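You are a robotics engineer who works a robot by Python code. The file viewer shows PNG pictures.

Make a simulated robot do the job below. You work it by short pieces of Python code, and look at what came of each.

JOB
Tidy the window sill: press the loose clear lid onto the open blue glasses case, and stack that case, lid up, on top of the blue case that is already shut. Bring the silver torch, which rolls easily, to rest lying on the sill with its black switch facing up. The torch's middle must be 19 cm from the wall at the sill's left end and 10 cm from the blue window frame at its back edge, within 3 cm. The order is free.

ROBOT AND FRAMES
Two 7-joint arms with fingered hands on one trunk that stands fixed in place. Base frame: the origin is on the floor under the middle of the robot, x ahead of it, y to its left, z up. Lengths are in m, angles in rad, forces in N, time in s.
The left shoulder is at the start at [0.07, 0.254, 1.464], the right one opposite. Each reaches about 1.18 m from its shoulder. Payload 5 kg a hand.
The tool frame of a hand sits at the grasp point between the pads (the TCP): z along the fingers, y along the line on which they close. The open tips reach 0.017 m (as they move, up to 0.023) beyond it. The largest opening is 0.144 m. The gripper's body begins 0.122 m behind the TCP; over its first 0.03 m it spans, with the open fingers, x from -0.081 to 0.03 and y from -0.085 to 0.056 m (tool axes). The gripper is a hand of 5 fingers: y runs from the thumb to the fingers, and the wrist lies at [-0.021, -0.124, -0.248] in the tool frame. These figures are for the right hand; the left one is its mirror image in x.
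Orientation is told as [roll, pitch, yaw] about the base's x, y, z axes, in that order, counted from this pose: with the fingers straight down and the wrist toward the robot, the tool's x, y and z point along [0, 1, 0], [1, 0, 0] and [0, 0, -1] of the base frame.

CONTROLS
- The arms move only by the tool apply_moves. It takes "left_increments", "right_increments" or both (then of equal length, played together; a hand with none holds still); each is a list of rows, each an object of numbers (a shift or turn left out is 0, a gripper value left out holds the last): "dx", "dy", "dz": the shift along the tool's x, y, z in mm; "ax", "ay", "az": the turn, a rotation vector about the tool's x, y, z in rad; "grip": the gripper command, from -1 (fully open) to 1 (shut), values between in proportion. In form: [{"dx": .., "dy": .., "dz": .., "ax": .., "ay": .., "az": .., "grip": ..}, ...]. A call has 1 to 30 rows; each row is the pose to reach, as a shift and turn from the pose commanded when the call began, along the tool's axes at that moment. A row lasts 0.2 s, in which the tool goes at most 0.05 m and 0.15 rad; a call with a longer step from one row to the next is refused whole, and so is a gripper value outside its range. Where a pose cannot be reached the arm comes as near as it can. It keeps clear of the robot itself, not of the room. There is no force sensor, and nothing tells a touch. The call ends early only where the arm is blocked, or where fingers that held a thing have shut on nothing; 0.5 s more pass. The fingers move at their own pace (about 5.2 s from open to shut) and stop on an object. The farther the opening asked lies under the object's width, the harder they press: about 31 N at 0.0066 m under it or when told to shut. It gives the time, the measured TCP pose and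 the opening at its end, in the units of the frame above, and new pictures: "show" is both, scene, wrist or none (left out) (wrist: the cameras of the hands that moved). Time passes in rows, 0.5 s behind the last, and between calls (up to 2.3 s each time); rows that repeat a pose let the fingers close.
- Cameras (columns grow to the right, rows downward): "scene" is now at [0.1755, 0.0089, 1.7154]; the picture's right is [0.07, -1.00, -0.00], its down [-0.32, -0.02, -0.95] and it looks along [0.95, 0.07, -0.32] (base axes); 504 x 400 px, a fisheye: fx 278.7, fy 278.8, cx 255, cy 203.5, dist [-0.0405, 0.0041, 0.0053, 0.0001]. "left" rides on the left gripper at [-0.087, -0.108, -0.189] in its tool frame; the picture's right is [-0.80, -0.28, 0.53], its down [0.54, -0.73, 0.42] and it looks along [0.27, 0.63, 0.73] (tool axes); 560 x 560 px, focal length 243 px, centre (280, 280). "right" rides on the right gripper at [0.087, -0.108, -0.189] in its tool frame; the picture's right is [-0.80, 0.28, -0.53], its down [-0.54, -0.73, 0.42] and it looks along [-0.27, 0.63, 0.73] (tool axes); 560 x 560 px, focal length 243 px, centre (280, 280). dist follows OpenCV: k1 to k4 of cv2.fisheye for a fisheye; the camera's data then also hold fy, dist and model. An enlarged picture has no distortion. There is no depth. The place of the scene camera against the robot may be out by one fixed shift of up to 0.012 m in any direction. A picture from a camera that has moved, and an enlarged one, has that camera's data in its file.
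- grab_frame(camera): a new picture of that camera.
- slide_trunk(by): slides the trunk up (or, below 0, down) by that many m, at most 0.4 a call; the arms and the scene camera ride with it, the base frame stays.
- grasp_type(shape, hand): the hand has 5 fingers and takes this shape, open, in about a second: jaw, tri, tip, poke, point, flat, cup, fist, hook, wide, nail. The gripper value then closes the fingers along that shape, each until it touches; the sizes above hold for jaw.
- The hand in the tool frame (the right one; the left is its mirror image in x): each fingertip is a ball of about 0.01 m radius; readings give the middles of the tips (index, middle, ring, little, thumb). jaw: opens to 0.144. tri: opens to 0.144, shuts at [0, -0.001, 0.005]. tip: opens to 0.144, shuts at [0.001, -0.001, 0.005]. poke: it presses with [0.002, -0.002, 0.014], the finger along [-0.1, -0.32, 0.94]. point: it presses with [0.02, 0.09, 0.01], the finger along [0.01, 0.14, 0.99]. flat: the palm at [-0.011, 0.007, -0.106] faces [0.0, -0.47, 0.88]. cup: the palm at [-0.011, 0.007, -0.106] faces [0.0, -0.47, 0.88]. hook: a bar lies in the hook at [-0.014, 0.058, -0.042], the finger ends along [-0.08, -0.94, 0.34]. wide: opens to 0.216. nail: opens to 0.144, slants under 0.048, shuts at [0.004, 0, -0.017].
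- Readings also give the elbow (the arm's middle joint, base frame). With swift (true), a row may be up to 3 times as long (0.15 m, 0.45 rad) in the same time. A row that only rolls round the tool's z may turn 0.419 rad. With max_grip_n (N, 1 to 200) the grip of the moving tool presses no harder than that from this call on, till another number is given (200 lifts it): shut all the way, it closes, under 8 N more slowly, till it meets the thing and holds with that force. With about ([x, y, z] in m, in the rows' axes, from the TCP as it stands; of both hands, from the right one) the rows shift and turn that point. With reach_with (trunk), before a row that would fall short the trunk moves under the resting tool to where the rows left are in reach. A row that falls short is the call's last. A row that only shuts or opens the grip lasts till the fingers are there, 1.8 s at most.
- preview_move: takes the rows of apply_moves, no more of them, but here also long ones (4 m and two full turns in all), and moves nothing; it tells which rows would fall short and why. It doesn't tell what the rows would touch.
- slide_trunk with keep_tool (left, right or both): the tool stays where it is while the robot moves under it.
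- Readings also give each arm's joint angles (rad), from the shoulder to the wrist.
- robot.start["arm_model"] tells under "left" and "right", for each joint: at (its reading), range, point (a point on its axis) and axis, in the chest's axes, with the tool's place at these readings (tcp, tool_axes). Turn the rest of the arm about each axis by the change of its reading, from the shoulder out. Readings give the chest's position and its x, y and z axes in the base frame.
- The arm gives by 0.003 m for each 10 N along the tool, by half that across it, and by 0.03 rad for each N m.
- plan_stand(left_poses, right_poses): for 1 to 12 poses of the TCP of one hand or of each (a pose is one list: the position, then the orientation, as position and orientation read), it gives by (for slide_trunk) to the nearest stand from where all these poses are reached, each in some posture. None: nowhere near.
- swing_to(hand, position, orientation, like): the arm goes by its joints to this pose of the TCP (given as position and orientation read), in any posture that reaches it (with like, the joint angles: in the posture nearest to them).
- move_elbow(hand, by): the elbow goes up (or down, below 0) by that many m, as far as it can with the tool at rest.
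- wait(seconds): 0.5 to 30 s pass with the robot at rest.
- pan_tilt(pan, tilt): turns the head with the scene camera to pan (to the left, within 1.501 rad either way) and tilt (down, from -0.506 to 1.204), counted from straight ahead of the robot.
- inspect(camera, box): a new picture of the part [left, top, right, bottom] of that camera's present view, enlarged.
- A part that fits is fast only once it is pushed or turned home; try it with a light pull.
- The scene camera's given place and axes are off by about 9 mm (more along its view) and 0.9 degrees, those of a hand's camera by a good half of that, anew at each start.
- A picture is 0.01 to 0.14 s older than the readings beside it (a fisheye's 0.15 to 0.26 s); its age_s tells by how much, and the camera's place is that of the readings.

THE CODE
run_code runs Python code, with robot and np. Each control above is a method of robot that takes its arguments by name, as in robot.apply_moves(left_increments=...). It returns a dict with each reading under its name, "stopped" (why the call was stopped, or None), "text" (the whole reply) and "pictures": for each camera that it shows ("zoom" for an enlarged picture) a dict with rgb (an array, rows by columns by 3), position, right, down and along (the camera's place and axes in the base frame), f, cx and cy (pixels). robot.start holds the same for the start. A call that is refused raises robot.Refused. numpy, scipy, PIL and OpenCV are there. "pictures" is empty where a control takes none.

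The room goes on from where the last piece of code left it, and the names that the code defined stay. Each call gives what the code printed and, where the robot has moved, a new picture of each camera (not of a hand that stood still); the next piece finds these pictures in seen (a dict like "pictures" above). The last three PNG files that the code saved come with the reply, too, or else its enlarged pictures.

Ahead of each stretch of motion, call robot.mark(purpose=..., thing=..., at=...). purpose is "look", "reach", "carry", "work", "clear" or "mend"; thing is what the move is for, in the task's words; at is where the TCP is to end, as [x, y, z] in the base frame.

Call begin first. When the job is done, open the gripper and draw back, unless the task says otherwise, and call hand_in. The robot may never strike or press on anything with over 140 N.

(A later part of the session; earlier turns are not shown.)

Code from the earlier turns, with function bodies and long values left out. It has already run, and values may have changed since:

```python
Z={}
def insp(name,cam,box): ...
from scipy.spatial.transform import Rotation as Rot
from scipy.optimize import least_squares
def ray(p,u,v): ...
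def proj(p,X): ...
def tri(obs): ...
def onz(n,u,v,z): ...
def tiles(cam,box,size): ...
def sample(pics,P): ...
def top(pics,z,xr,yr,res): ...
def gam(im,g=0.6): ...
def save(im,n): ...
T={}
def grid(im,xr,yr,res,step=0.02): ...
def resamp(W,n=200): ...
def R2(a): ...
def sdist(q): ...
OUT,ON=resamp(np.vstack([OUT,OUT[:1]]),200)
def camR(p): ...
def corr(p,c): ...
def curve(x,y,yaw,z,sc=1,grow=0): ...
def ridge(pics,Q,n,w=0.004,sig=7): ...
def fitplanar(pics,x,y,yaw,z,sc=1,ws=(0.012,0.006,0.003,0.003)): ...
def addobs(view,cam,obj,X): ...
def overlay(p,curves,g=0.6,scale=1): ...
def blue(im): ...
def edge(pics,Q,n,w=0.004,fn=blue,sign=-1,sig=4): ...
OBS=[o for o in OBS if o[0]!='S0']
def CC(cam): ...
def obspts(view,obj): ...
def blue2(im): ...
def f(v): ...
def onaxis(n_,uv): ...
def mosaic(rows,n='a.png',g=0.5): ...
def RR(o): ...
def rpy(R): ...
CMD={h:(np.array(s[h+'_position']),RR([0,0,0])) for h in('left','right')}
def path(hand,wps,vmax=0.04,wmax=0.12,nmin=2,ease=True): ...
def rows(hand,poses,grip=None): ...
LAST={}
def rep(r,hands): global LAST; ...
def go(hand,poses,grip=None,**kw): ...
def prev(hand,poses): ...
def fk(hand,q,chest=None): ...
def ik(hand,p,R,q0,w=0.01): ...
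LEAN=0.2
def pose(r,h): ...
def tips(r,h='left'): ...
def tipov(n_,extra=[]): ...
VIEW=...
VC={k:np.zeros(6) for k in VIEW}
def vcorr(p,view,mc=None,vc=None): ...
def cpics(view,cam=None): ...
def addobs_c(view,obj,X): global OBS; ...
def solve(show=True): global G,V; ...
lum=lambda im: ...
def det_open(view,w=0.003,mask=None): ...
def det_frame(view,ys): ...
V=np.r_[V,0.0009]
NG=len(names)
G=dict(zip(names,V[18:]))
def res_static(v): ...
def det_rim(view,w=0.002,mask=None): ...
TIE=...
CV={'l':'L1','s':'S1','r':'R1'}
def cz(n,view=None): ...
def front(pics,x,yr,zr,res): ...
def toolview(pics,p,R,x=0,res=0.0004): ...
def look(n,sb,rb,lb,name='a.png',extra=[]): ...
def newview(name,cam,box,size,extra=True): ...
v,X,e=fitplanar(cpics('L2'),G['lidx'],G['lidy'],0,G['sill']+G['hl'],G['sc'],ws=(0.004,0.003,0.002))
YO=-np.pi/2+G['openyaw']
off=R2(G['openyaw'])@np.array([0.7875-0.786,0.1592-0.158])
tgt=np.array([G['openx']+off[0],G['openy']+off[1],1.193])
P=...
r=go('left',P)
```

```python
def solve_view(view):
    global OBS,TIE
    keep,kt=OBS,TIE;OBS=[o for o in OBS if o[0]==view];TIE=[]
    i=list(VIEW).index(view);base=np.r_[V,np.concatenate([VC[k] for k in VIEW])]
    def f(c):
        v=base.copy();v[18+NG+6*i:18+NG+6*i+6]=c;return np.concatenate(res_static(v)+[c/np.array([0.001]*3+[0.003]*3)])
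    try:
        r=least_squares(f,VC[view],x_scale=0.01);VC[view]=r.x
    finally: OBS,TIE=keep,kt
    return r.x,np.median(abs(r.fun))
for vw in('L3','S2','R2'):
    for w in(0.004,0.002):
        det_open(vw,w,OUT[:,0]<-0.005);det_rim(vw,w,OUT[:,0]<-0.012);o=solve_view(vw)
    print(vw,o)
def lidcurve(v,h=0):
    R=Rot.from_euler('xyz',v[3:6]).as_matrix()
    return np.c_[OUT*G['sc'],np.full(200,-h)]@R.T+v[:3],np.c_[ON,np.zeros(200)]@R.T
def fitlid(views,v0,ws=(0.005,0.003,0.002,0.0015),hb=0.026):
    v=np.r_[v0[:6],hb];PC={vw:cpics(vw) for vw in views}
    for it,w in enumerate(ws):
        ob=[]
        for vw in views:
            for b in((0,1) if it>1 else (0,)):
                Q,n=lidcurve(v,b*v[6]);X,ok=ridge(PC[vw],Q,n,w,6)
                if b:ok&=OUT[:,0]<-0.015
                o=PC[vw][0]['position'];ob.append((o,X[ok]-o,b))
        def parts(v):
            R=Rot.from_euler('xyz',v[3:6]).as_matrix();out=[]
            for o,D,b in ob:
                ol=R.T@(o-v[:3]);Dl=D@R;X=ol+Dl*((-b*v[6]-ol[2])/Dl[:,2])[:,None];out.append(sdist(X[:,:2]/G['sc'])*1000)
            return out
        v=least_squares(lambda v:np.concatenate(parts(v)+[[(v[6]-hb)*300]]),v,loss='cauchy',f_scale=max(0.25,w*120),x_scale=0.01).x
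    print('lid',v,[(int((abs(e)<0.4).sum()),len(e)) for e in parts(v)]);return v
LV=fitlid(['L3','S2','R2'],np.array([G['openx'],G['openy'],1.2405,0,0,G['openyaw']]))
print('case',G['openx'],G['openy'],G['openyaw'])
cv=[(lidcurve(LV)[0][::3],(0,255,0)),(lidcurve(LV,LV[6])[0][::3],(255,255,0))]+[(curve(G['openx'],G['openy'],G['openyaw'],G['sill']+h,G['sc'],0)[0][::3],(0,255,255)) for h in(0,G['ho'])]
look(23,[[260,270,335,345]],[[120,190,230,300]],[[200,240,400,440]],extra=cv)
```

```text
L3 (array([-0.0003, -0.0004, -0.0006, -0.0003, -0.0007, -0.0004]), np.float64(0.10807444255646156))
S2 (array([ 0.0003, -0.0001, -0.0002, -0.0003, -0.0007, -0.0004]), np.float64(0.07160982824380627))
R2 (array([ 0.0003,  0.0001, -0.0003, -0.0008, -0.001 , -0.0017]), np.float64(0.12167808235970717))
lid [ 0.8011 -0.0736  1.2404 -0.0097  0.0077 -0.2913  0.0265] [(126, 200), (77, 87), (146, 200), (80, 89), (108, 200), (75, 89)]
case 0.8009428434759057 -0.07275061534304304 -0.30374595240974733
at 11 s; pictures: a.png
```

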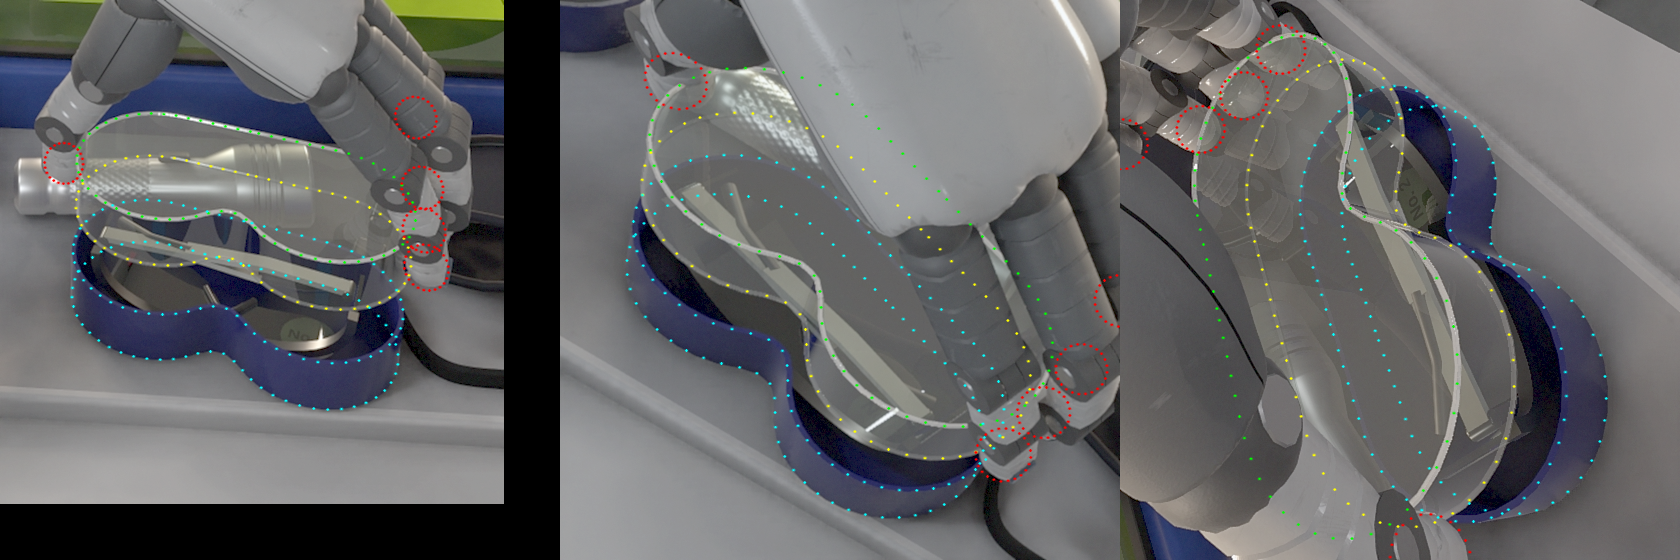

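```python
def aim(LV,pos,yaw):
    dR=Rot.from_euler('z',yaw).as_matrix()@Rot.from_euler('xyz',LV[3:6]).as_matrix().T
    p,R=CMD['left'];return np.array(pos)+dR@(p-LV[:3]),dR@R
ZS=G['sill']+G['hs']
r=go('left',path('left',[aim(LV,[G['openx'],G['openy'],ZS+0.005],G['openyaw'])],0.012))
def meas(n,v0):
    newview(f'L{n}','left',[215,225,385,480],85);newview(f'S{n}','scene',[255,270,345,360],45);newview(f'R{n}','right',[110,180,250,320],70)
    for vw in(f'L{n}',f'S{n}',f'R{n}'):
        for w in(0.003,0.002):
            det_open(vw,w,OUT[:,0]<-0.005);o=solve_view(vw)
        print(vw,o)
    v=fitlid([f'L{n}',f'S{n}',f'R{n}'],v0,ws=(0.003,0.002,0.0015,0.0015))
    print('rel',v[:3]-[G['openx'],G['openy'],ZS],v[3:6]-[0,0,G['openyaw']]);return v
LV=meas(4,np.array([G['openx'],G['openy'],ZS+0.005,0,0,G['openyaw']]))
look(24,[[260,275,335,350]],[[120,190,230,300]],[[200,240,400,440]])
```

```text
t 12.8 stopped None chest [0.0101, -0.0018, 1.4627]
left cmd [ 0.8028 -0.0711  1.2003] [ 0.2076  0.0098 -1.887 ] meas [0.8012, -0.0702, 1.2014] [0.207, 0.014, -1.883] open 0.1611 
 tips [[-0.0089, 0.093, -0.0033], [0.0155, 0.0903, 0.0017], [0.0394, 0.0862, -0.0006], [0.0597, 0.0789, -0.0266], [-0.0013, -0.0906, -0.0013]] 
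 q [1.157, 0.216, -0.866, 1.307, 1.422, -1.501, -1.063] elbow [0.5038, 0.3259, 1.2951]
L4 (array([-0.0003, -0.0006, -0.0009,  0.0008, -0.0006, -0.0015]), np.float64(0.12121358713377654))
S4 (array([ 0.0003,  0.    , -0.0001, -0.0005, -0.0006,  0.0002]), np.float64(0.09461012849068792))
R4 (array([ 0.0002, -0.0001, -0.0002, -0.0005, -0.0007, -0.0017]), np.float64(0.1169798495232049))
lid [ 0.8003 -0.0722  1.2161  0.0041  0.0113 -0.302   0.0265] [(129, 200), (82, 89), (107, 200), (59, 89), (111, 200), (76, 89)]
rel [-0.0007  0.0005  0.0044] [0.0041 0.0113 0.0017]
at 13 s; pictures: scene, left, a.png
```

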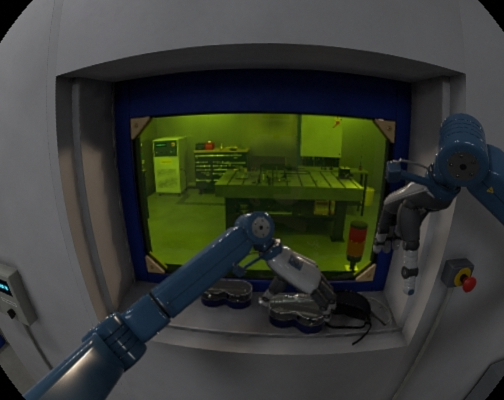

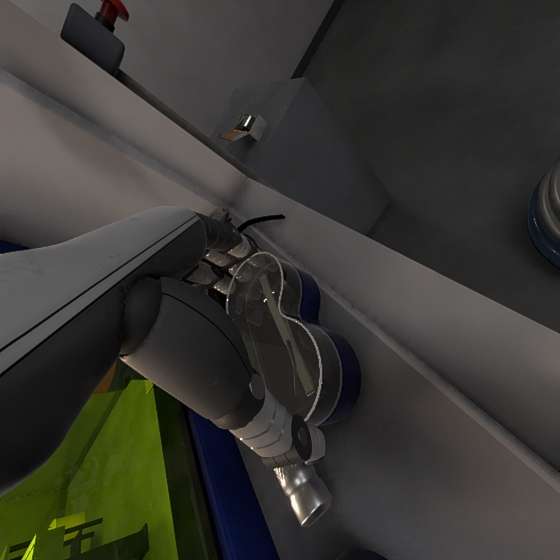

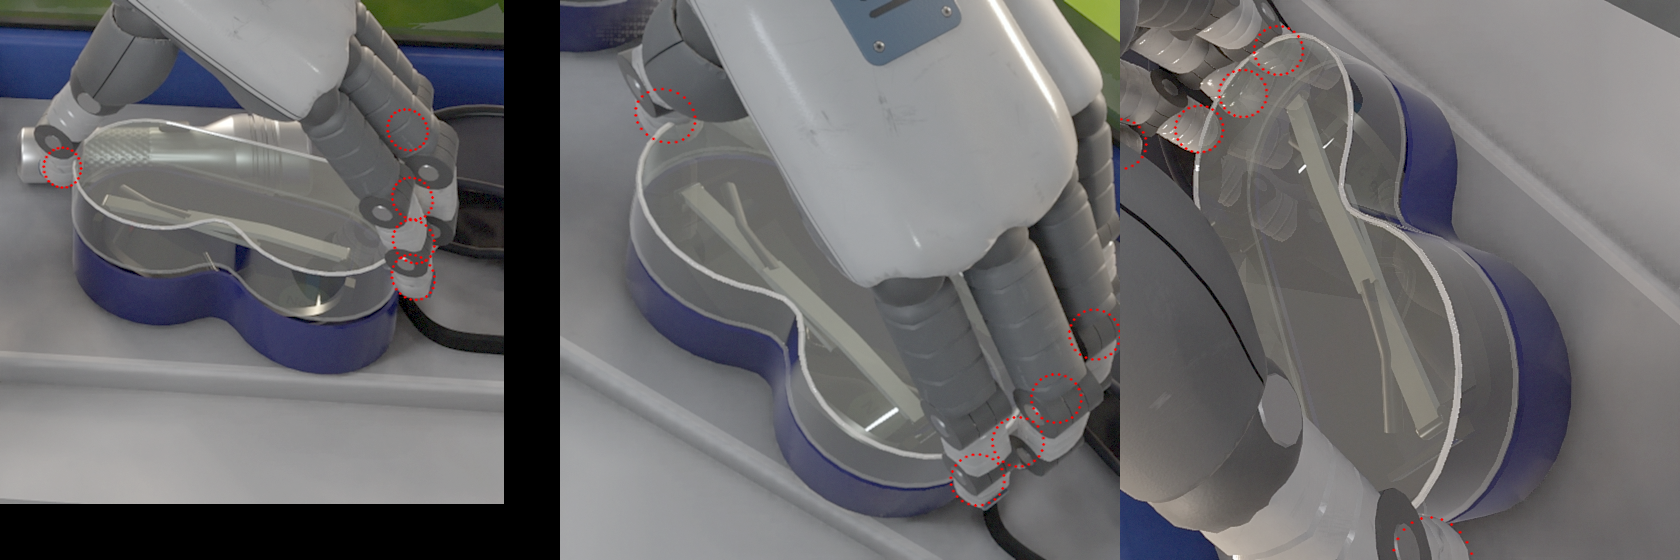

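```python
pS,RS=aim(np.r_[LV[:3],LV[3:5]*0.6,LV[5]],[G['openx'],G['openy'],ZS],G['openyaw'])
pP=pS+[0.0005,0,-0.008]
robot.mark(purpose='work',thing='press the clear lid onto the open blue glasses case',at=pP.tolist())
P=[(pS+[0,0,0.002],RS),(pS,RS)]+[(pS+(pP-pS)*u,RS) for u in(0.3,0.6,0.85,1)]
r=go('left',P)
LV=meas(5,np.array([G['openx'],G['openy'],ZS,0,0,G['openyaw']]))
look(25,[[260,275,335,350]],[[120,190,230,300]],[[200,240,400,440]])
```

```text
t 14.1 stopped None chest [0.0078, -0.0016, 1.4619]
left cmd [ 0.804  -0.0717  1.1879] [ 0.2144  0.0075 -1.8887] meas [0.8014, -0.0712, 1.1955] [0.21, 0.01, -1.883] open 0.1612 
 tips [[-0.0089, 0.093, -0.0033], [0.0155, 0.0903, 0.0017], [0.0394, 0.0862, -0.0006], [0.0597, 0.0789, -0.0266], [-0.0002, -0.0906, -0.0022]] 
 q [1.147, 0.215, -0.864, 1.304, 1.421, -1.489, -1.073] elbow [0.5006, 0.3257, 1.2945]
L5 (array([ 0.0005, -0.0007, -0.0007,  0.0007, -0.0008, -0.0014]), np.float64(0.11098743827751512))
S5 (array([ 0.0003, -0.    , -0.0001, -0.0007, -0.001 , -0.0001]), np.float64(0.09761364519218711))
R5 (array([-0.    ,  0.0008, -0.0002,  0.0019,  0.    ,  0.0003]), np.float64(0.13387985814011955))
lid [ 0.8007 -0.0727  1.2126  0.0017  0.0025 -0.301   0.0266] [(104, 198), (61, 89), (134, 200), (72, 89), (114, 200), (81, 89)]
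rel [-0.0003  0.      0.0009] [0.0017 0.0025 0.0027]
at 14 s; pictures: scene, left, a.png
```

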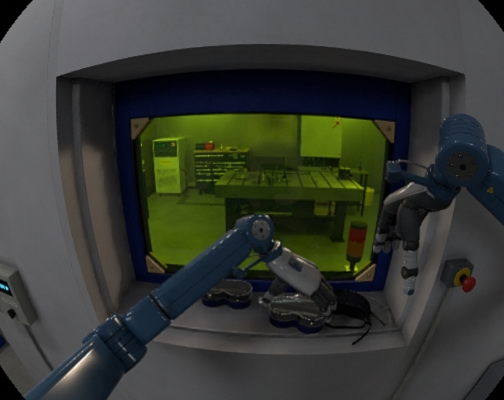

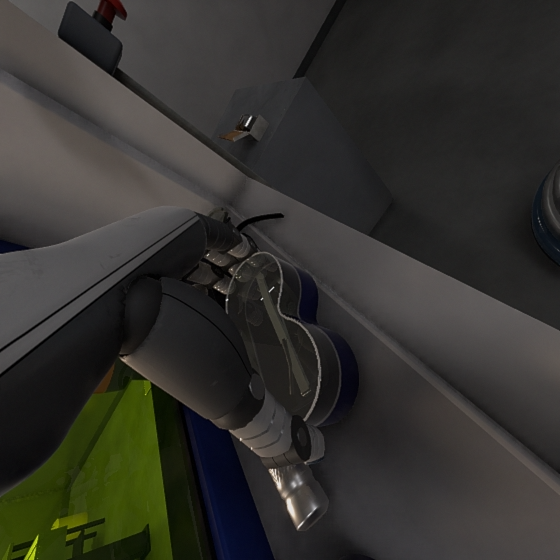

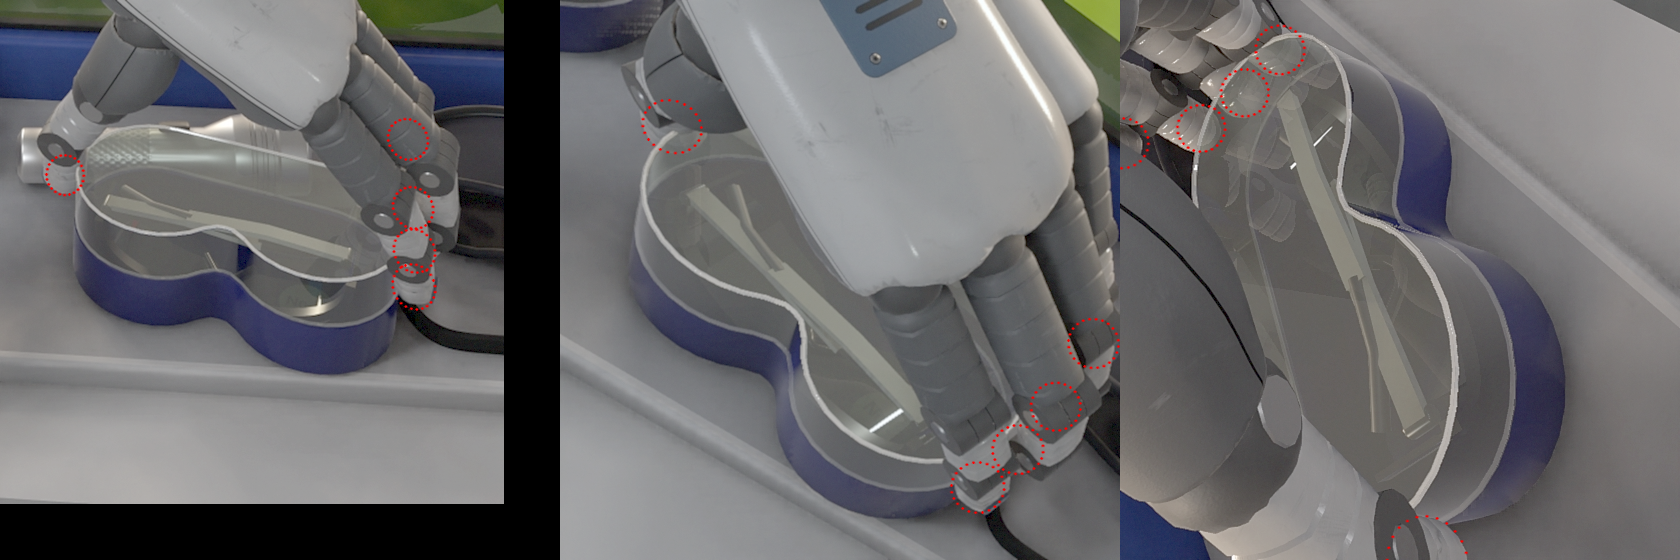

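```python
pL=pS+[0,0,0.014]
robot.mark(purpose='work',thing='light pull on the clear lid',at=pL.tolist())
r=go('left',path('left',[(pL,RS)],0.008))
newview('L6','left',[215,225,385,480],85);newview('S6','scene',[255,270,345,360],45);newview('R6','right',[110,180,250,320],70)
for k in'LSR':VC[k+'6']=(VC[k+'4']+VC[k+'5'])/2
LV=fitlid(['L6','S6','R6'],np.array([G['openx'],G['openy'],ZS+0.014,0,0,G['openyaw']]))
cv=[(lidcurve(LV,G['hs'])[0][::3],(255,255,0)),(curve(G['openx'],G['openy'],G['openyaw'],G['sill'],G['sc'],0)[0][::3],(0,255,255))]
look(26,[[260,275,335,350]],[[120,190,230,300]],[[200,240,400,440]],extra=cv)
```

```text
t 15.5 stopped None chest [0.01, -0.0022, 1.4624]
left cmd [ 0.8035 -0.0717  1.2099] [ 0.2144  0.0075 -1.8887] meas [0.8026, -0.0715, 1.2104] [0.207, 0.009, -1.883] open 0.1611 
 tips [[-0.0089, 0.093, -0.0033], [0.0155, 0.0903, 0.0017], [0.0394, 0.0862, -0.0006], [0.0597, 0.0789, -0.0266], [-0.0009, -0.0902, -0.0023]] 
 q [1.164, 0.213, -0.855, 1.306, 1.429, -1.508, -1.059] elbow [0.5068, 0.3271, 1.3015]
lid [ 0.8018 -0.0724  1.2255 -0.0135  0.0081 -0.3085  0.0264] [(45, 200), (22, 89), (149, 200), (78, 89), (115, 200), (79, 89)]
at 16 s; pictures: scene, left, a.png
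```

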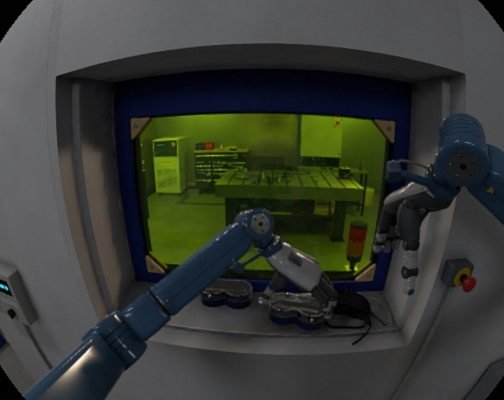

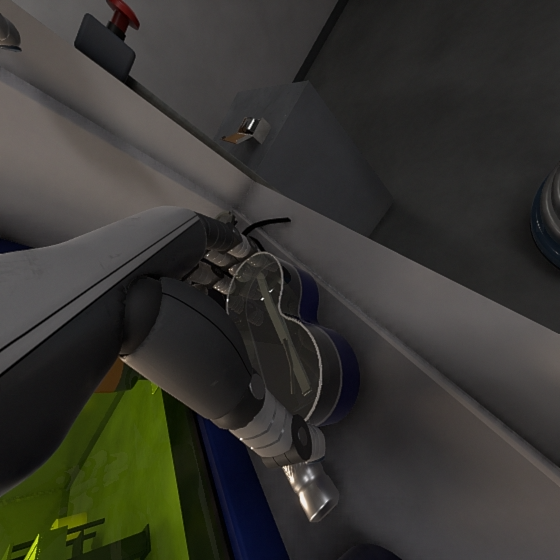

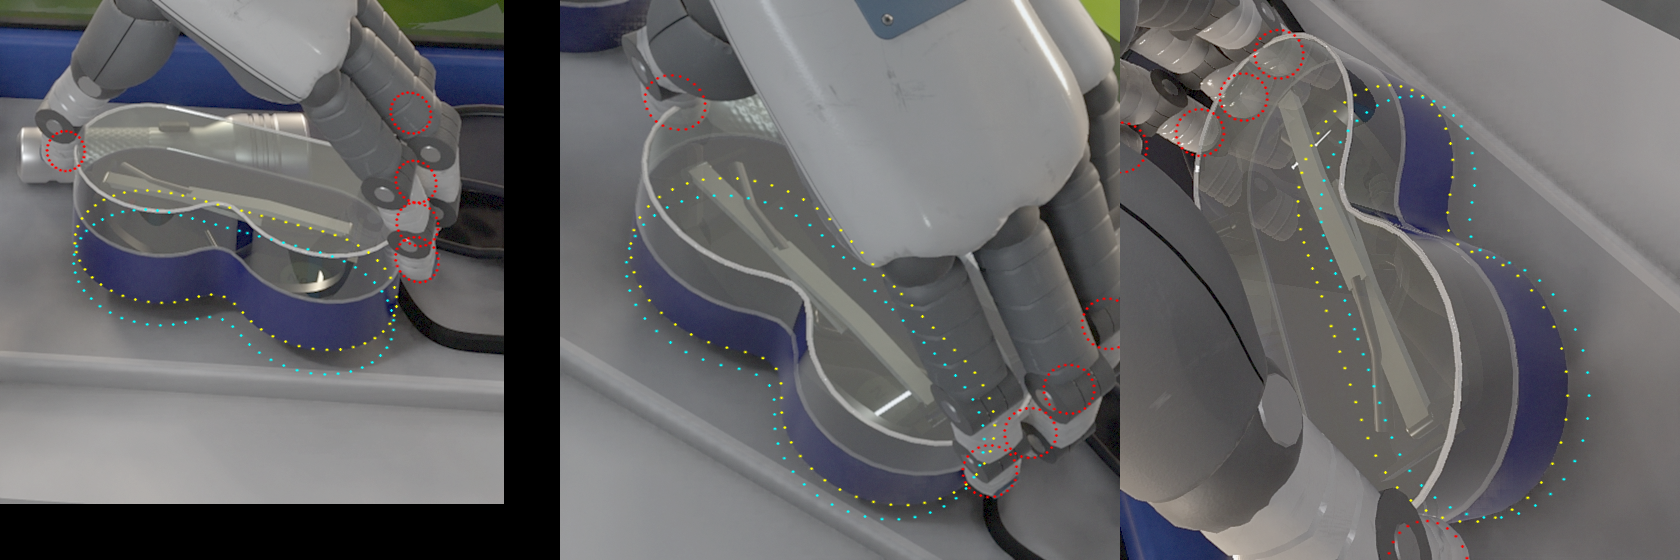

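```python
ZT=ZS+G['hs']+0.001
pT,RT=aim(np.r_[LV[:3],-0.007,0.006,-0.305],[G['shutx'],G['shuty'],ZT],G['shutyaw'])
robot.mark(purpose='carry',thing='closed blue glasses case',at=pT.tolist())
p0,Rc=CMD['left'];mix=lambda u:Rc@Rot.from_rotvec(u*Rot.from_matrix(Rc.T@RT).as_rotvec()).as_matrix()
P=path('left',[(p0+[0.002,0.008,0.04],mix(0.03)),(p0+[0.025,0.065,0.066],mix(0.35)),(pT+[-0.01,-0.025,0.021],mix(0.95)),(pT+[0,0,0.008],RT)],0.028)
prev('left',P)
r=go('left',P)
newview('L7','left',[215,225,385,480],85);newview('S7','scene',[180,235,270,325],45);newview('R7','right',[20,70,160,210],70)
for k in'LSR':VC[k+'7']=(VC[k+'4']+VC[k+'5'])/2
def det_shutb(view,w):
    pics=cpics(view);Q,n=curve(G['shutx'],G['shuty'],G['shutyaw'],G['sill'],G['sc'],G['growb'])
    d=Q-pics[0]['position'];d[:,2]=0;d/=np.linalg.norm(d,axis=1)[:,None];cs=np.sum(d*n,1)
    X,ok=edge(pics,Q,n,w,lum,1,4);addobs_c(view,'shutb',X[ok&(cs<-0.3)&(OUT[:,0]<-0.005)])
for vw in('L7','S7','R7'):
    for w in(0.004,0.002):det_shutb(vw,w);o=solve_view(vw)
    print(vw,o)
LV=fitlid(['L7','S7','R7'],np.array([G['shutx'],G['shuty'],ZT+0.008,0,0,0]));print('rel',LV[:3]-[G['shutx'],G['shuty'],ZT])
look(27,[[180,235,265,320]],[[20,70,160,210]],[[200,240,420,460]])
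```

```text
13 every row is in reach
left fingertips at the last pose, as now bent (base frame): [[0.881, 0.059, 1.261], [0.906, 0.062, 1.262], [0.929, 0.065, 1.27], [0.944, 0.072, 1.299], [0.892, 0.243, 1.265]]
t 19.1 stopped None chest [0.0095, -0.0007, 1.4641]
left cmd [0.8933 0.151  1.2605] [ 0.2203  0.0145 -1.585 ] meas [0.8922, 0.152, 1.2621] [0.223, 0.015, -1.585] open 0.1611 
 tips [[-0.0089, 0.093, -0.0033], [0.0155, 0.0903, 0.0017], [0.0394, 0.0862, -0.0006], [0.0597, 0.0789, -0.0266], [-0.0009, -0.0902, -0.0023]] 
 q [1.223, 0.438, -0.735, 1.203, 1.433, -1.543, -1.077] elbow [0.4868, 0.432, 1.3394]
L7 (array([ 0.0001, -0.0012, -0.0002, -0.0001, -0.0004, -0.0022]), np.float64(0.11304819596208347))
S7 (array([ 0.0002,  0.    , -0.0001,  0.0004, -0.0006, -0.0008]), np.float64(0.14457060136936703))
R7 (array([-0.    ,  0.0001, -0.    ,  0.0013, -0.0002, -0.0013]), np.float64(0.03629205238198038))
lid [ 0.8917  0.1503  1.2775  0.0017 -0.0033 -0.0022  0.0263] [(121, 200), (69, 89), (125, 200), (54, 89), (138, 200), (82, 89)]
rel [-0.0001  0.0006  0.0096]
at 19 s; pictures: scene, left, a.png
```

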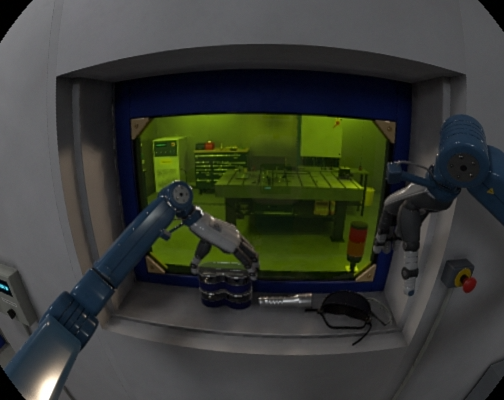

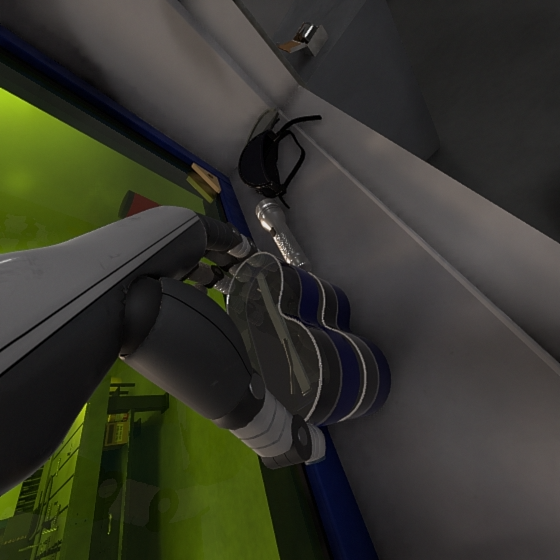

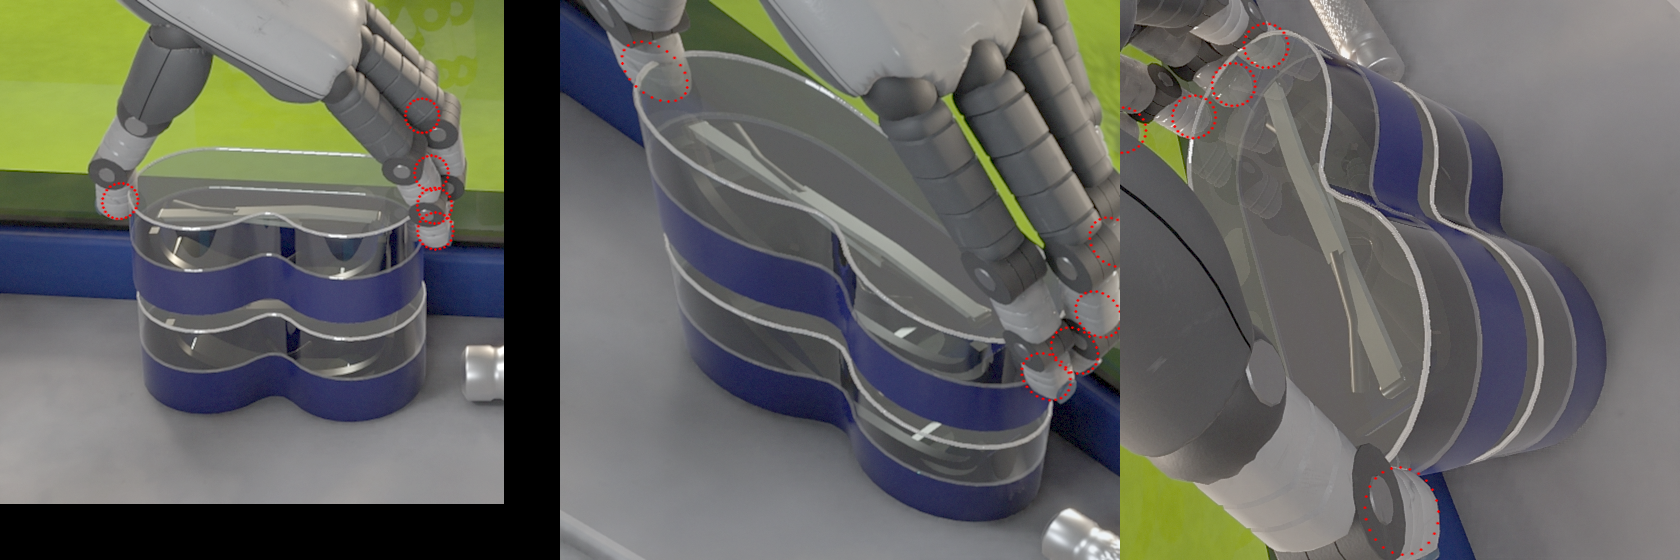

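```python
insp('lt1','left',[245,190,325,270]);insp('st1','scene',[252,270,318,336]);insp('rt1','right',[130,180,220,270])
p0,Rc=CMD['left']
pD=p0+[0,-0.0005,-0.0112]
robot.mark(purpose='carry',thing='closed blue glasses case',at=pD.tolist())
r=go('left',path('left',[(pD,Rc)],0.006))
newview('L8','left',[215,225,385,480],85);newview('S8','scene',[180,235,270,325],45);newview('R8','right',[20,70,160,210],70)
for k in'LSR':VC[k+'8']=VC[k+'7'].copy()
for vw in('L8','S8','R8'):
    for w in(0.004,0.002):det_shutb(vw,w);o=solve_view(vw)
LV=fitlid(['L8','S8','R8'],np.array([G['shutx'],G['shuty'],ZT,0,0,0]));rel=LV[:3]-[G['shutx'],G['shuty'],ZT];print('rel',rel)
if rel[2]<0.0015:
    robot.mark(purpose='clear',thing='closed blue glasses case',at=(pD+[-0.02,0,0.05]).tolist())
    r=go('left',[CMD['left']],grip=-0.78)
look(28,[[180,235,265,320]],[[20,70,160,210]],[[200,240,420,460]])
mosaic([('lt1','st1','rt1')],'b.png',0.7)
```

```text
lt1 1702.5 245.0 630.0 (560, 560, 3)
st1 1749.0 41.2 -426.4 (504, 504, 3)
rt1 1513.3 933.3 622.2 (560, 560, 3)
t 20.1 stopped None chest [0.0092, -0.0008, 1.4642]
left cmd [0.8933 0.1505 1.2493] [ 0.2203  0.0145 -1.585 ] meas [0.8912, 0.1507, 1.2534] [0.224, 0.013, -1.586] open 0.1611 
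 tips [[-0.0089, 0.093, -0.0033], [0.0155, 0.0903, 0.0017], [0.0394, 0.0862, -0.0006], [0.0597, 0.0789, -0.0266], [-0.0009, -0.0902, -0.0023]] 
 q [1.21, 0.44, -0.735, 1.206, 1.429, -1.531, -1.082] elbow [0.4853, 0.4308, 1.3359]
lid [ 0.8914  0.149   1.2691  0.0028  0.0004 -0.001   0.0264] [(140, 200), (74, 89), (161, 200), (86, 89), (104, 200), (84, 89)]
rel [-0.0003 -0.0007  0.0011]
t 21.7 stopped None chest [0.0094, -0.0009, 1.4641]
left cmd [0.8933 0.1505 1.2493] [ 0.2203  0.0145 -1.585 ] meas [0.891, 0.1506, 1.251] [0.22, 0.015, -1.585] open 0.1926 
 tips [[-0.0091, 0.1064, -0.0131], [0.0147, 0.1069, -0.0117], [0.0388, 0.107, -0.0178], [0.0614, 0.1018, -0.0441], [0.0, -0.1089, -0.012]] 
 q [1.208, 0.44, -0.737, 1.206, 1.428, -1.531, -1.082] elbow [0.4853, 0.4308, 1.3359]
at 22 s; pictures: scene, left, a.png, b.png
```

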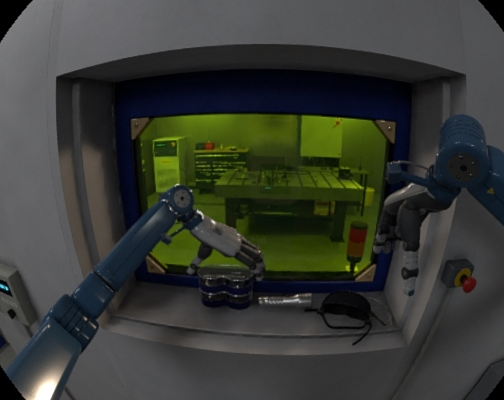

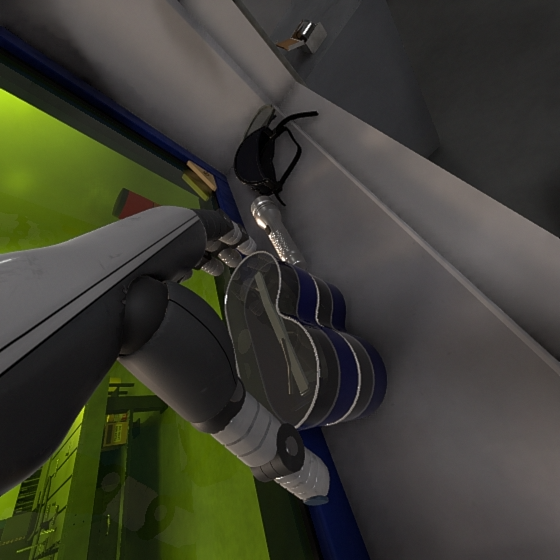

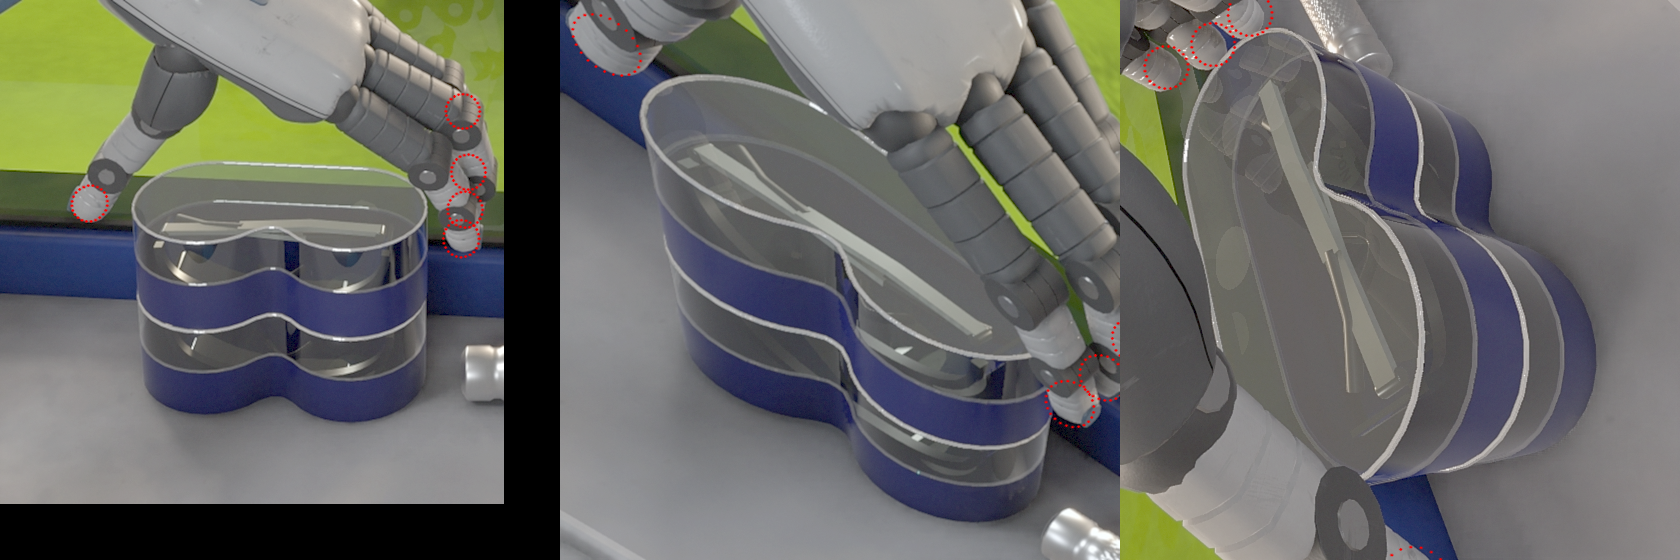

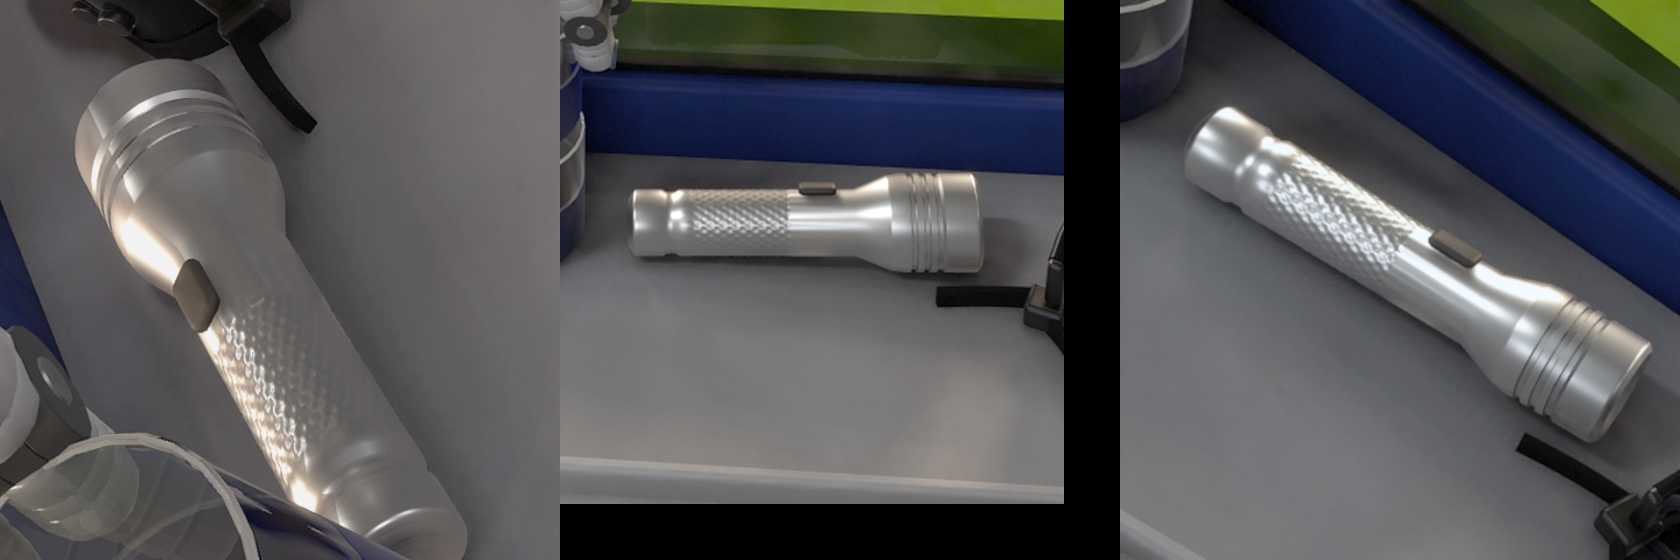

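```python
VW={'lt1':'L7','st1':'S7','rt1':'R7','l2':'L0','r2':'R0','s2':'S0','s3':'S0','s6':'S0','r6':'R0'}
c_=lambda n:cz(n,VW[n])
sil=[('lt1',(320,290),0),('lt1',(400,424),0),('lt1',(215,365),0),('lt1',(280,482),0),
 ('st1',(150,189),0),('st1',(225,189),0),('st1',(150,256),0),('st1',(280,256),0),('st1',(90,190),0),('st1',(90,256),0),
 ('rt1',(135,121),0),('rt1',(290,221),0),('rt1',(85,189),0),('rt1',(330,336),0),('l2',(70,355),0),('l2',(150,288),0),
 ('lt1',(83,180),1),('lt1',(228,98),1),('st1',(398,173),1),('st1',(400,272),1),('rt1',(508,327),1),('rt1',(453,431),1)]
def fittorch(sil,v0,y0):
    def f(v):
        a=np.array([v[0],y0,v[1]]);d=np.array([v[2],1,v[3]]);out=[]
        for n_,uv,k in sil:
            o,r_=ray(c_(n_),*uv);m=np.cross(d,r_);out.append(abs((o-a)@m)/np.linalg.norm(m)-v[4+k])
        return np.array(out)*1000
    r=least_squares(f,v0);print(r.x,r.fun.round(1));return r.x
TO=fittorch(sil,[0.882,1.175,-0.02,-0.05,0.015,0.022],-0.045)
sw=tri([(c_('lt1'),194,294),(c_('st1'),257,186),(c_('rt1'),336,246),(c_('l2'),180,268)]);print(sw,np.degrees(np.arctan2(sw[0][0]-TO[0],sw[0][2]-TO[1])))
def onaxis(n_,uv,TO=TO,y0=-0.045):
    a=np.array([TO[0],y0,TO[1]]);d=np.array([TO[2],1,TO[3]]);o,r_=ray(c_(n_),*uv)
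    t=np.linalg.lstsq(np.c_[d,-r_],o-a,rcond=None)[0];return a+t[0]*d
print([onaxis('st1',(u,223)) for u in(69,228,295,335,421)])
for uv in[(271,142),(166,276),(143,287),(230,190)]:print(onz(c_('s3'),*uv,G['sill']))
print('plate',tri([(c_('s6'),125,282),(c_('r6'),177,317)]),tri([(c_('s6'),117,266),(c_('r6'),197,281)]),tri([(c_('s6'),106,240),(c_('r6'),215,230)]))
insp('sl','scene',[90,255,180,345]);VW['sl']='S8'
mosaic([('sl','s3')],'b.png',0.6)
```

```text
[ 0.8814  1.1736 -0.0163 -0.053   0.0148  0.0219] [ 0.5 -0.5 -0.  -0.1  0.3  0.1  0.1  0.2 -0.   0.   0.2 -1.3 -0.2 -0.1 -0.7  1.6 -0.2 -0.1 -0.2  0.3  0.4 -0.3]
(array([ 0.886 , -0.046 ,  1.1907]), [0.5, 0.1, 0.1, 0.6]) 15.073213687735839
[array([0.88  , 0.0431, 1.1689]), array([ 0.8812, -0.0328,  1.1729]), array([ 0.8817, -0.0645,  1.1746]), array([ 0.882 , -0.0833,  1.1756]), array([ 0.8827, -0.1236,  1.1778])]
[0.9501 0.5083 1.1564]
[0.754  0.4979 1.1564]
[0.7404 0.5095 1.1564]
[0.8694 0.5074 1.1564]
plate (array([ 0.9552, -0.287 ,  1.1989]), [0.4, 0.4]) (array([ 0.972 , -0.2888,  1.1962]), [0.1, 0.1]) (array([ 0.9822, -0.2857,  1.2036]), [0.2, 0.2])
sl 1012.4 787.8 -183.4 (504, 504, 3)
at 22 s; pictures: b.png
```

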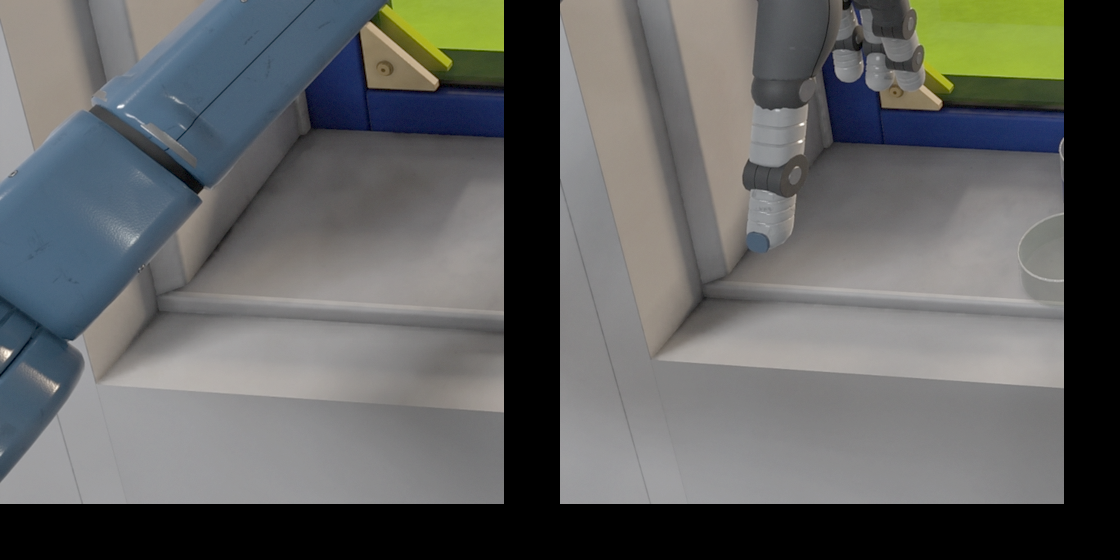

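```python
for uv in[(187,286),(245,212),(300,138),(311,129),(450,135)]:print(onz(c_('sl'),*uv,G['sill']))
P=path('left',[([0.882,0.149,1.287],[0.215,0.01,-1.575]),([0.835,0.105,1.305],[0.17,0,-1.28]),([0.815,0.01,1.295],[0.08,0,-0.62]),([0.855,-0.042,1.232],[0,0,0.016])],0.04,0.13)
tp=np.array(LAST['left_fingertips']);worst=0
for i,(p,R) in enumerate(P):
    t=tp.copy();t[:,1]-=np.sign(t[:,1])*max(0,i-3)*0.2*0.014;X=p+t@R.T;worst=max(worst,X[:,0].max())
    d=sdist((X[:,:2]-[G['shutx'],G['shuty']])/G['sc']);cl=np.hypot(np.maximum(d,0),np.maximum(X[:,2]-1.27,0))-0.01
    print(i,p,round(X[:,0].max(),3),cl.min().round(3))
r=prev('left',P)
if worst<0.95 and 'every row' in r['text']:
    robot.mark(purpose='reach',thing='silver torch',at=[0.881,-0.042,1.181])
    r=go('left',P,grip=[None]*3+[1-2*0.052/0.216]*(len(P)-3))
    look(29,[[230,230,330,330]],[[110,130,270,290]],[[170,210,370,410]])
```

```text
[0.7544 0.4961 1.1564]
[0.8357 0.5002 1.1564]
[0.9353 0.508  1.1564]
[0.9493 0.5051 1.1564]
[0.9504 0.3732 1.1564]
0 [0.8908 0.1504 1.2618] 0.94 0.015
1 [0.8829 0.1492 1.2859] 0.933 0.028
2 [0.8576 0.1327 1.2997] 0.92 0.04
3 [0.8405 0.1143 1.3043] 0.915 0.053
4 [0.8318 0.096  1.3049] 0.916 0.065
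5 [0.8259 0.0768 1.3041] 0.918 0.078
6 [0.8211 0.0575 1.3025] 0.919 0.083
7 [0.8177 0.039  1.3004] 0.92 0.086
8 [0.8156 0.0222 1.2977] 0.919 0.087
9 [0.815  0.0081 1.2945] 0.918 0.085
10 [ 0.8174 -0.0043  1.2882] 0.917 0.081
11 [ 0.8231 -0.0157  1.2779] 0.918 0.072
12 [ 0.8316 -0.0259  1.2645] 0.92 0.061
13 [ 0.8424 -0.0348  1.2489] 0.925 0.051
14 [ 0.8506 -0.0398  1.2377] 0.928 0.046
15 [ 0.855 -0.042  1.232] 0.928 0.044
16 every row is in reach
left fingertips at the last pose, as now bent (base frame): [[0.96, -0.049, 1.246], [0.961, -0.025, 1.245], [0.96, -0.001, 1.25], [0.955, 0.022, 1.277], [0.745, -0.043, 1.245]]
t 26.1 stopped None chest [0.0093, -0.0025, 1.4627]
left cmd [ 0.855 -0.042  1.232] [0.    0.    0.016] meas [0.8533, -0.0397, 1.2325] [0.005, -0.001, 0.016] open 0.0531 
 tips [[-0.0076, 0.0361, 0.005], [0.015, 0.0366, 0.0044], [0.039, 0.037, 0.0002], [0.062, 0.0401, -0.0171], [0.0003, -0.037, 0.0036]] 
 q [1.18, 0.185, -0.953, 1.504, 0.522, -1.682, 0.922] elbow [0.5058, 0.3121, 1.3075]
at 26 s; pictures: scene, left, a.png
```

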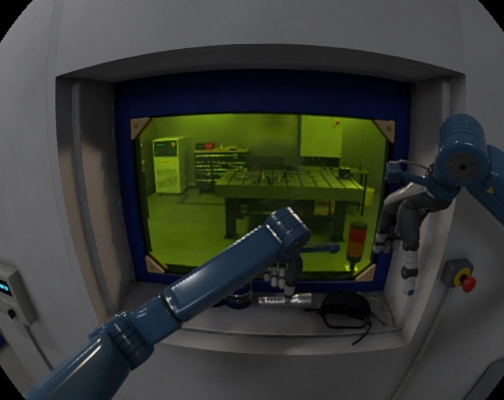

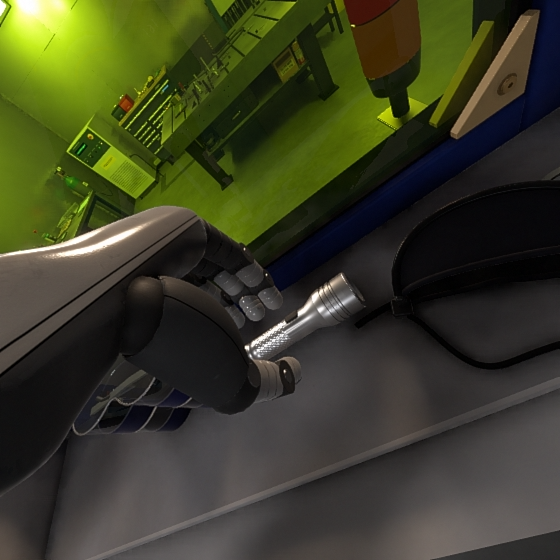

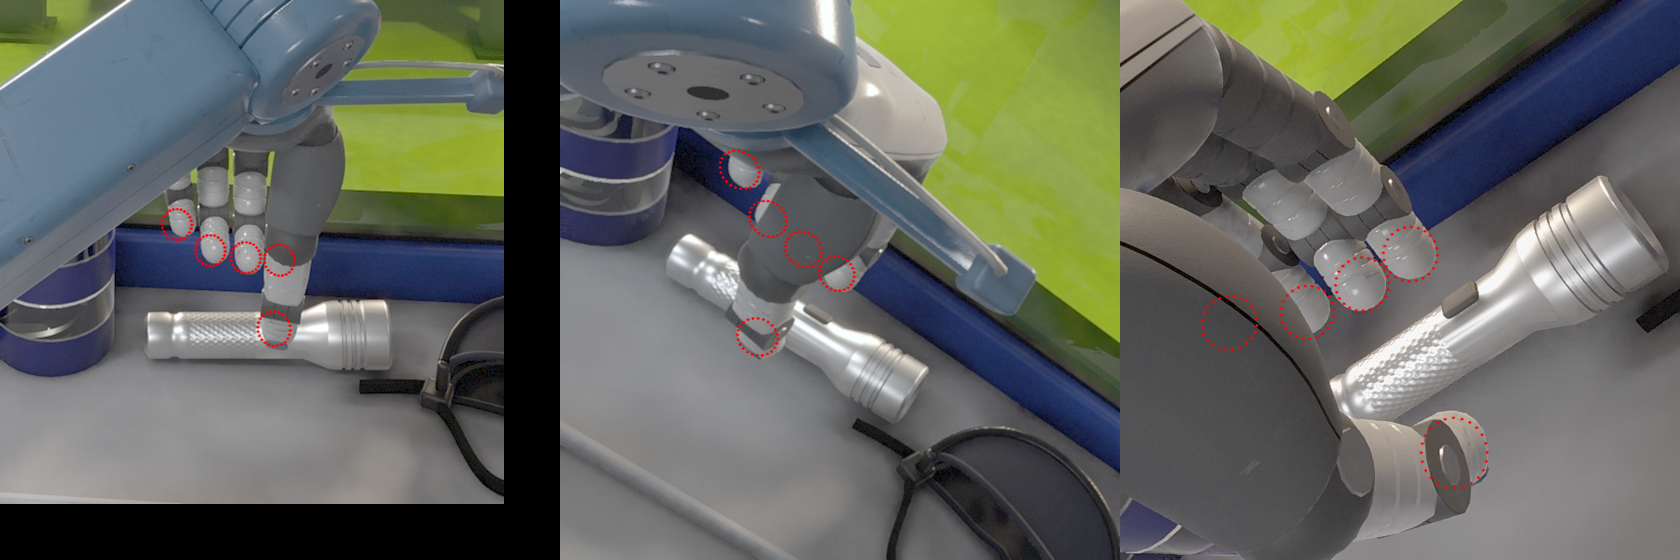

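```python
newview('L9','left',[230,250,380,400],150,False);Z['lt2']=T['L9'][0];VW['lt2']='L9';VW['l29_0']='L9'
p,R=pose(LAST,'left')
for nm,uv,x in(('PIP',(214,116),-0.019),('DIP',(277,190),-0.0155),('thumbIP',(332,466),-0.011),('ringDIP',(155,242),0.031)):
    o,d=ray(c_('l29_0'),*uv);o=R.T@(o-p);d=R.T@d;print(nm,o+d*(x-o[0])/d[0])
def torchsil(p,TO,y0=-0.045):
    out=[];d=np.array([TO[2],1,TO[3]]);a=np.array([TO[0],y0,TO[1]])
    for t in np.r_[np.arange(-0.018,0.088,0.004),np.arange(-0.078,-0.04,0.004)]:
        c=a+t*d;m=np.cross(d,c-p['position']);m/=np.linalg.norm(m);rr=TO[4] if t>-0.03 else TO[5];out+=[c+rr*m,c-rr*m]
    return np.array(out)
q=c_('lt2');save(overlay(q,[(torchsil(q,TO),(0,255,0)),(sw[0],(255,0,0))]),'a.png')
```

```text
PIP [-0.019   0.0667 -0.0427]
DIP [-0.0155  0.0565 -0.0047]
thumbIP [-0.011  -0.0509 -0.0233]
ringDIP [ 0.031   0.055  -0.0219]
at 26 s; pictures: a.png
```

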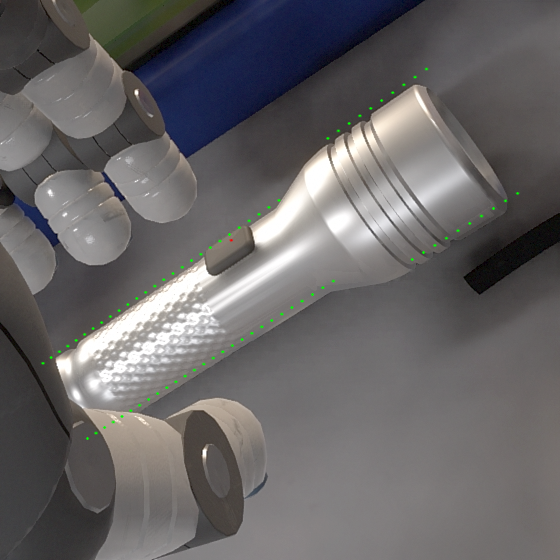

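```python
robot.mark(purpose='reach',thing='silver torch',at=[0.8818,-0.043,1.181])
P=path('left',[([0.8795,-0.043,1.214],[-0.04,0,0.016]),([0.8818,-0.043,1.181],[-0.05,0,0.016])],0.016)
r=go('left',P,grip=1-2*0.048/0.216)
print(tips(r))
if r['stopped'] is None and np.linalg.norm(np.array(r['left_position'])-CMD['left'][0])<0.0035:
    r=go('left',[CMD['left']],grip=1,max_grip_n=15)
    print(tips(r))
look(30,[[240,255,320,335]],[[120,160,240,280]],[[200,240,370,410]])
```

```text
t 27.8 stopped None chest [0.0094, -0.0026, 1.4627]
left cmd [ 0.8818 -0.043   1.181 ] [-0.05   0.     0.016] meas [0.8809, -0.0437, 1.182] [-0.047, 0.002, 0.019] open 0.0477 
 tips [[-0.0083, 0.0343, 0.0058], [0.0152, 0.0339, 0.0063], [0.04, 0.0347, -0.0002], [0.0601, 0.0381, -0.0165], [0.0002, -0.0349, 0.004]] 
 q [1.121, 0.18, -0.944, 1.422, 0.496, -1.555, 0.913] elbow [0.4994, 0.309, 1.282]
[[ 0.9153 -0.0516  1.1765]
 [ 0.9145 -0.0282  1.1749]
 [ 0.9148 -0.0031  1.1803]
 [ 0.9179  0.0178  1.1956]
 [ 0.846  -0.0444  1.1781]]
t 29.5 stopped None chest [0.0091, -0.0024, 1.4627]
left cmd [ 0.8818 -0.043   1.181 ] [-0.05   0.     0.016] meas [0.8804, -0.0429, 1.183] [-0.047, 0.0, 0.019] open 0.0222 
 tips [[-0.0089, 0.0196, 0.0055], [0.0156, 0.0199, 0.005], [0.039, 0.0181, 0.0008], [0.0612, 0.0172, -0.0165], [-0.0005, -0.0251, 0.004]] 
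 q [1.122, 0.18, -0.944, 1.422, 0.496, -1.555, 0.911] elbow [0.4994, 0.309, 1.282]
[[ 0.9002 -0.0517  1.1779]
 [ 0.9    -0.0272  1.1773]
 [ 0.8978 -0.0036  1.1804]
 [ 0.8964  0.0193  1.1966]
 [ 0.8553 -0.0441  1.179 ]]
at 30 s; pictures: scene, left, a.png
```

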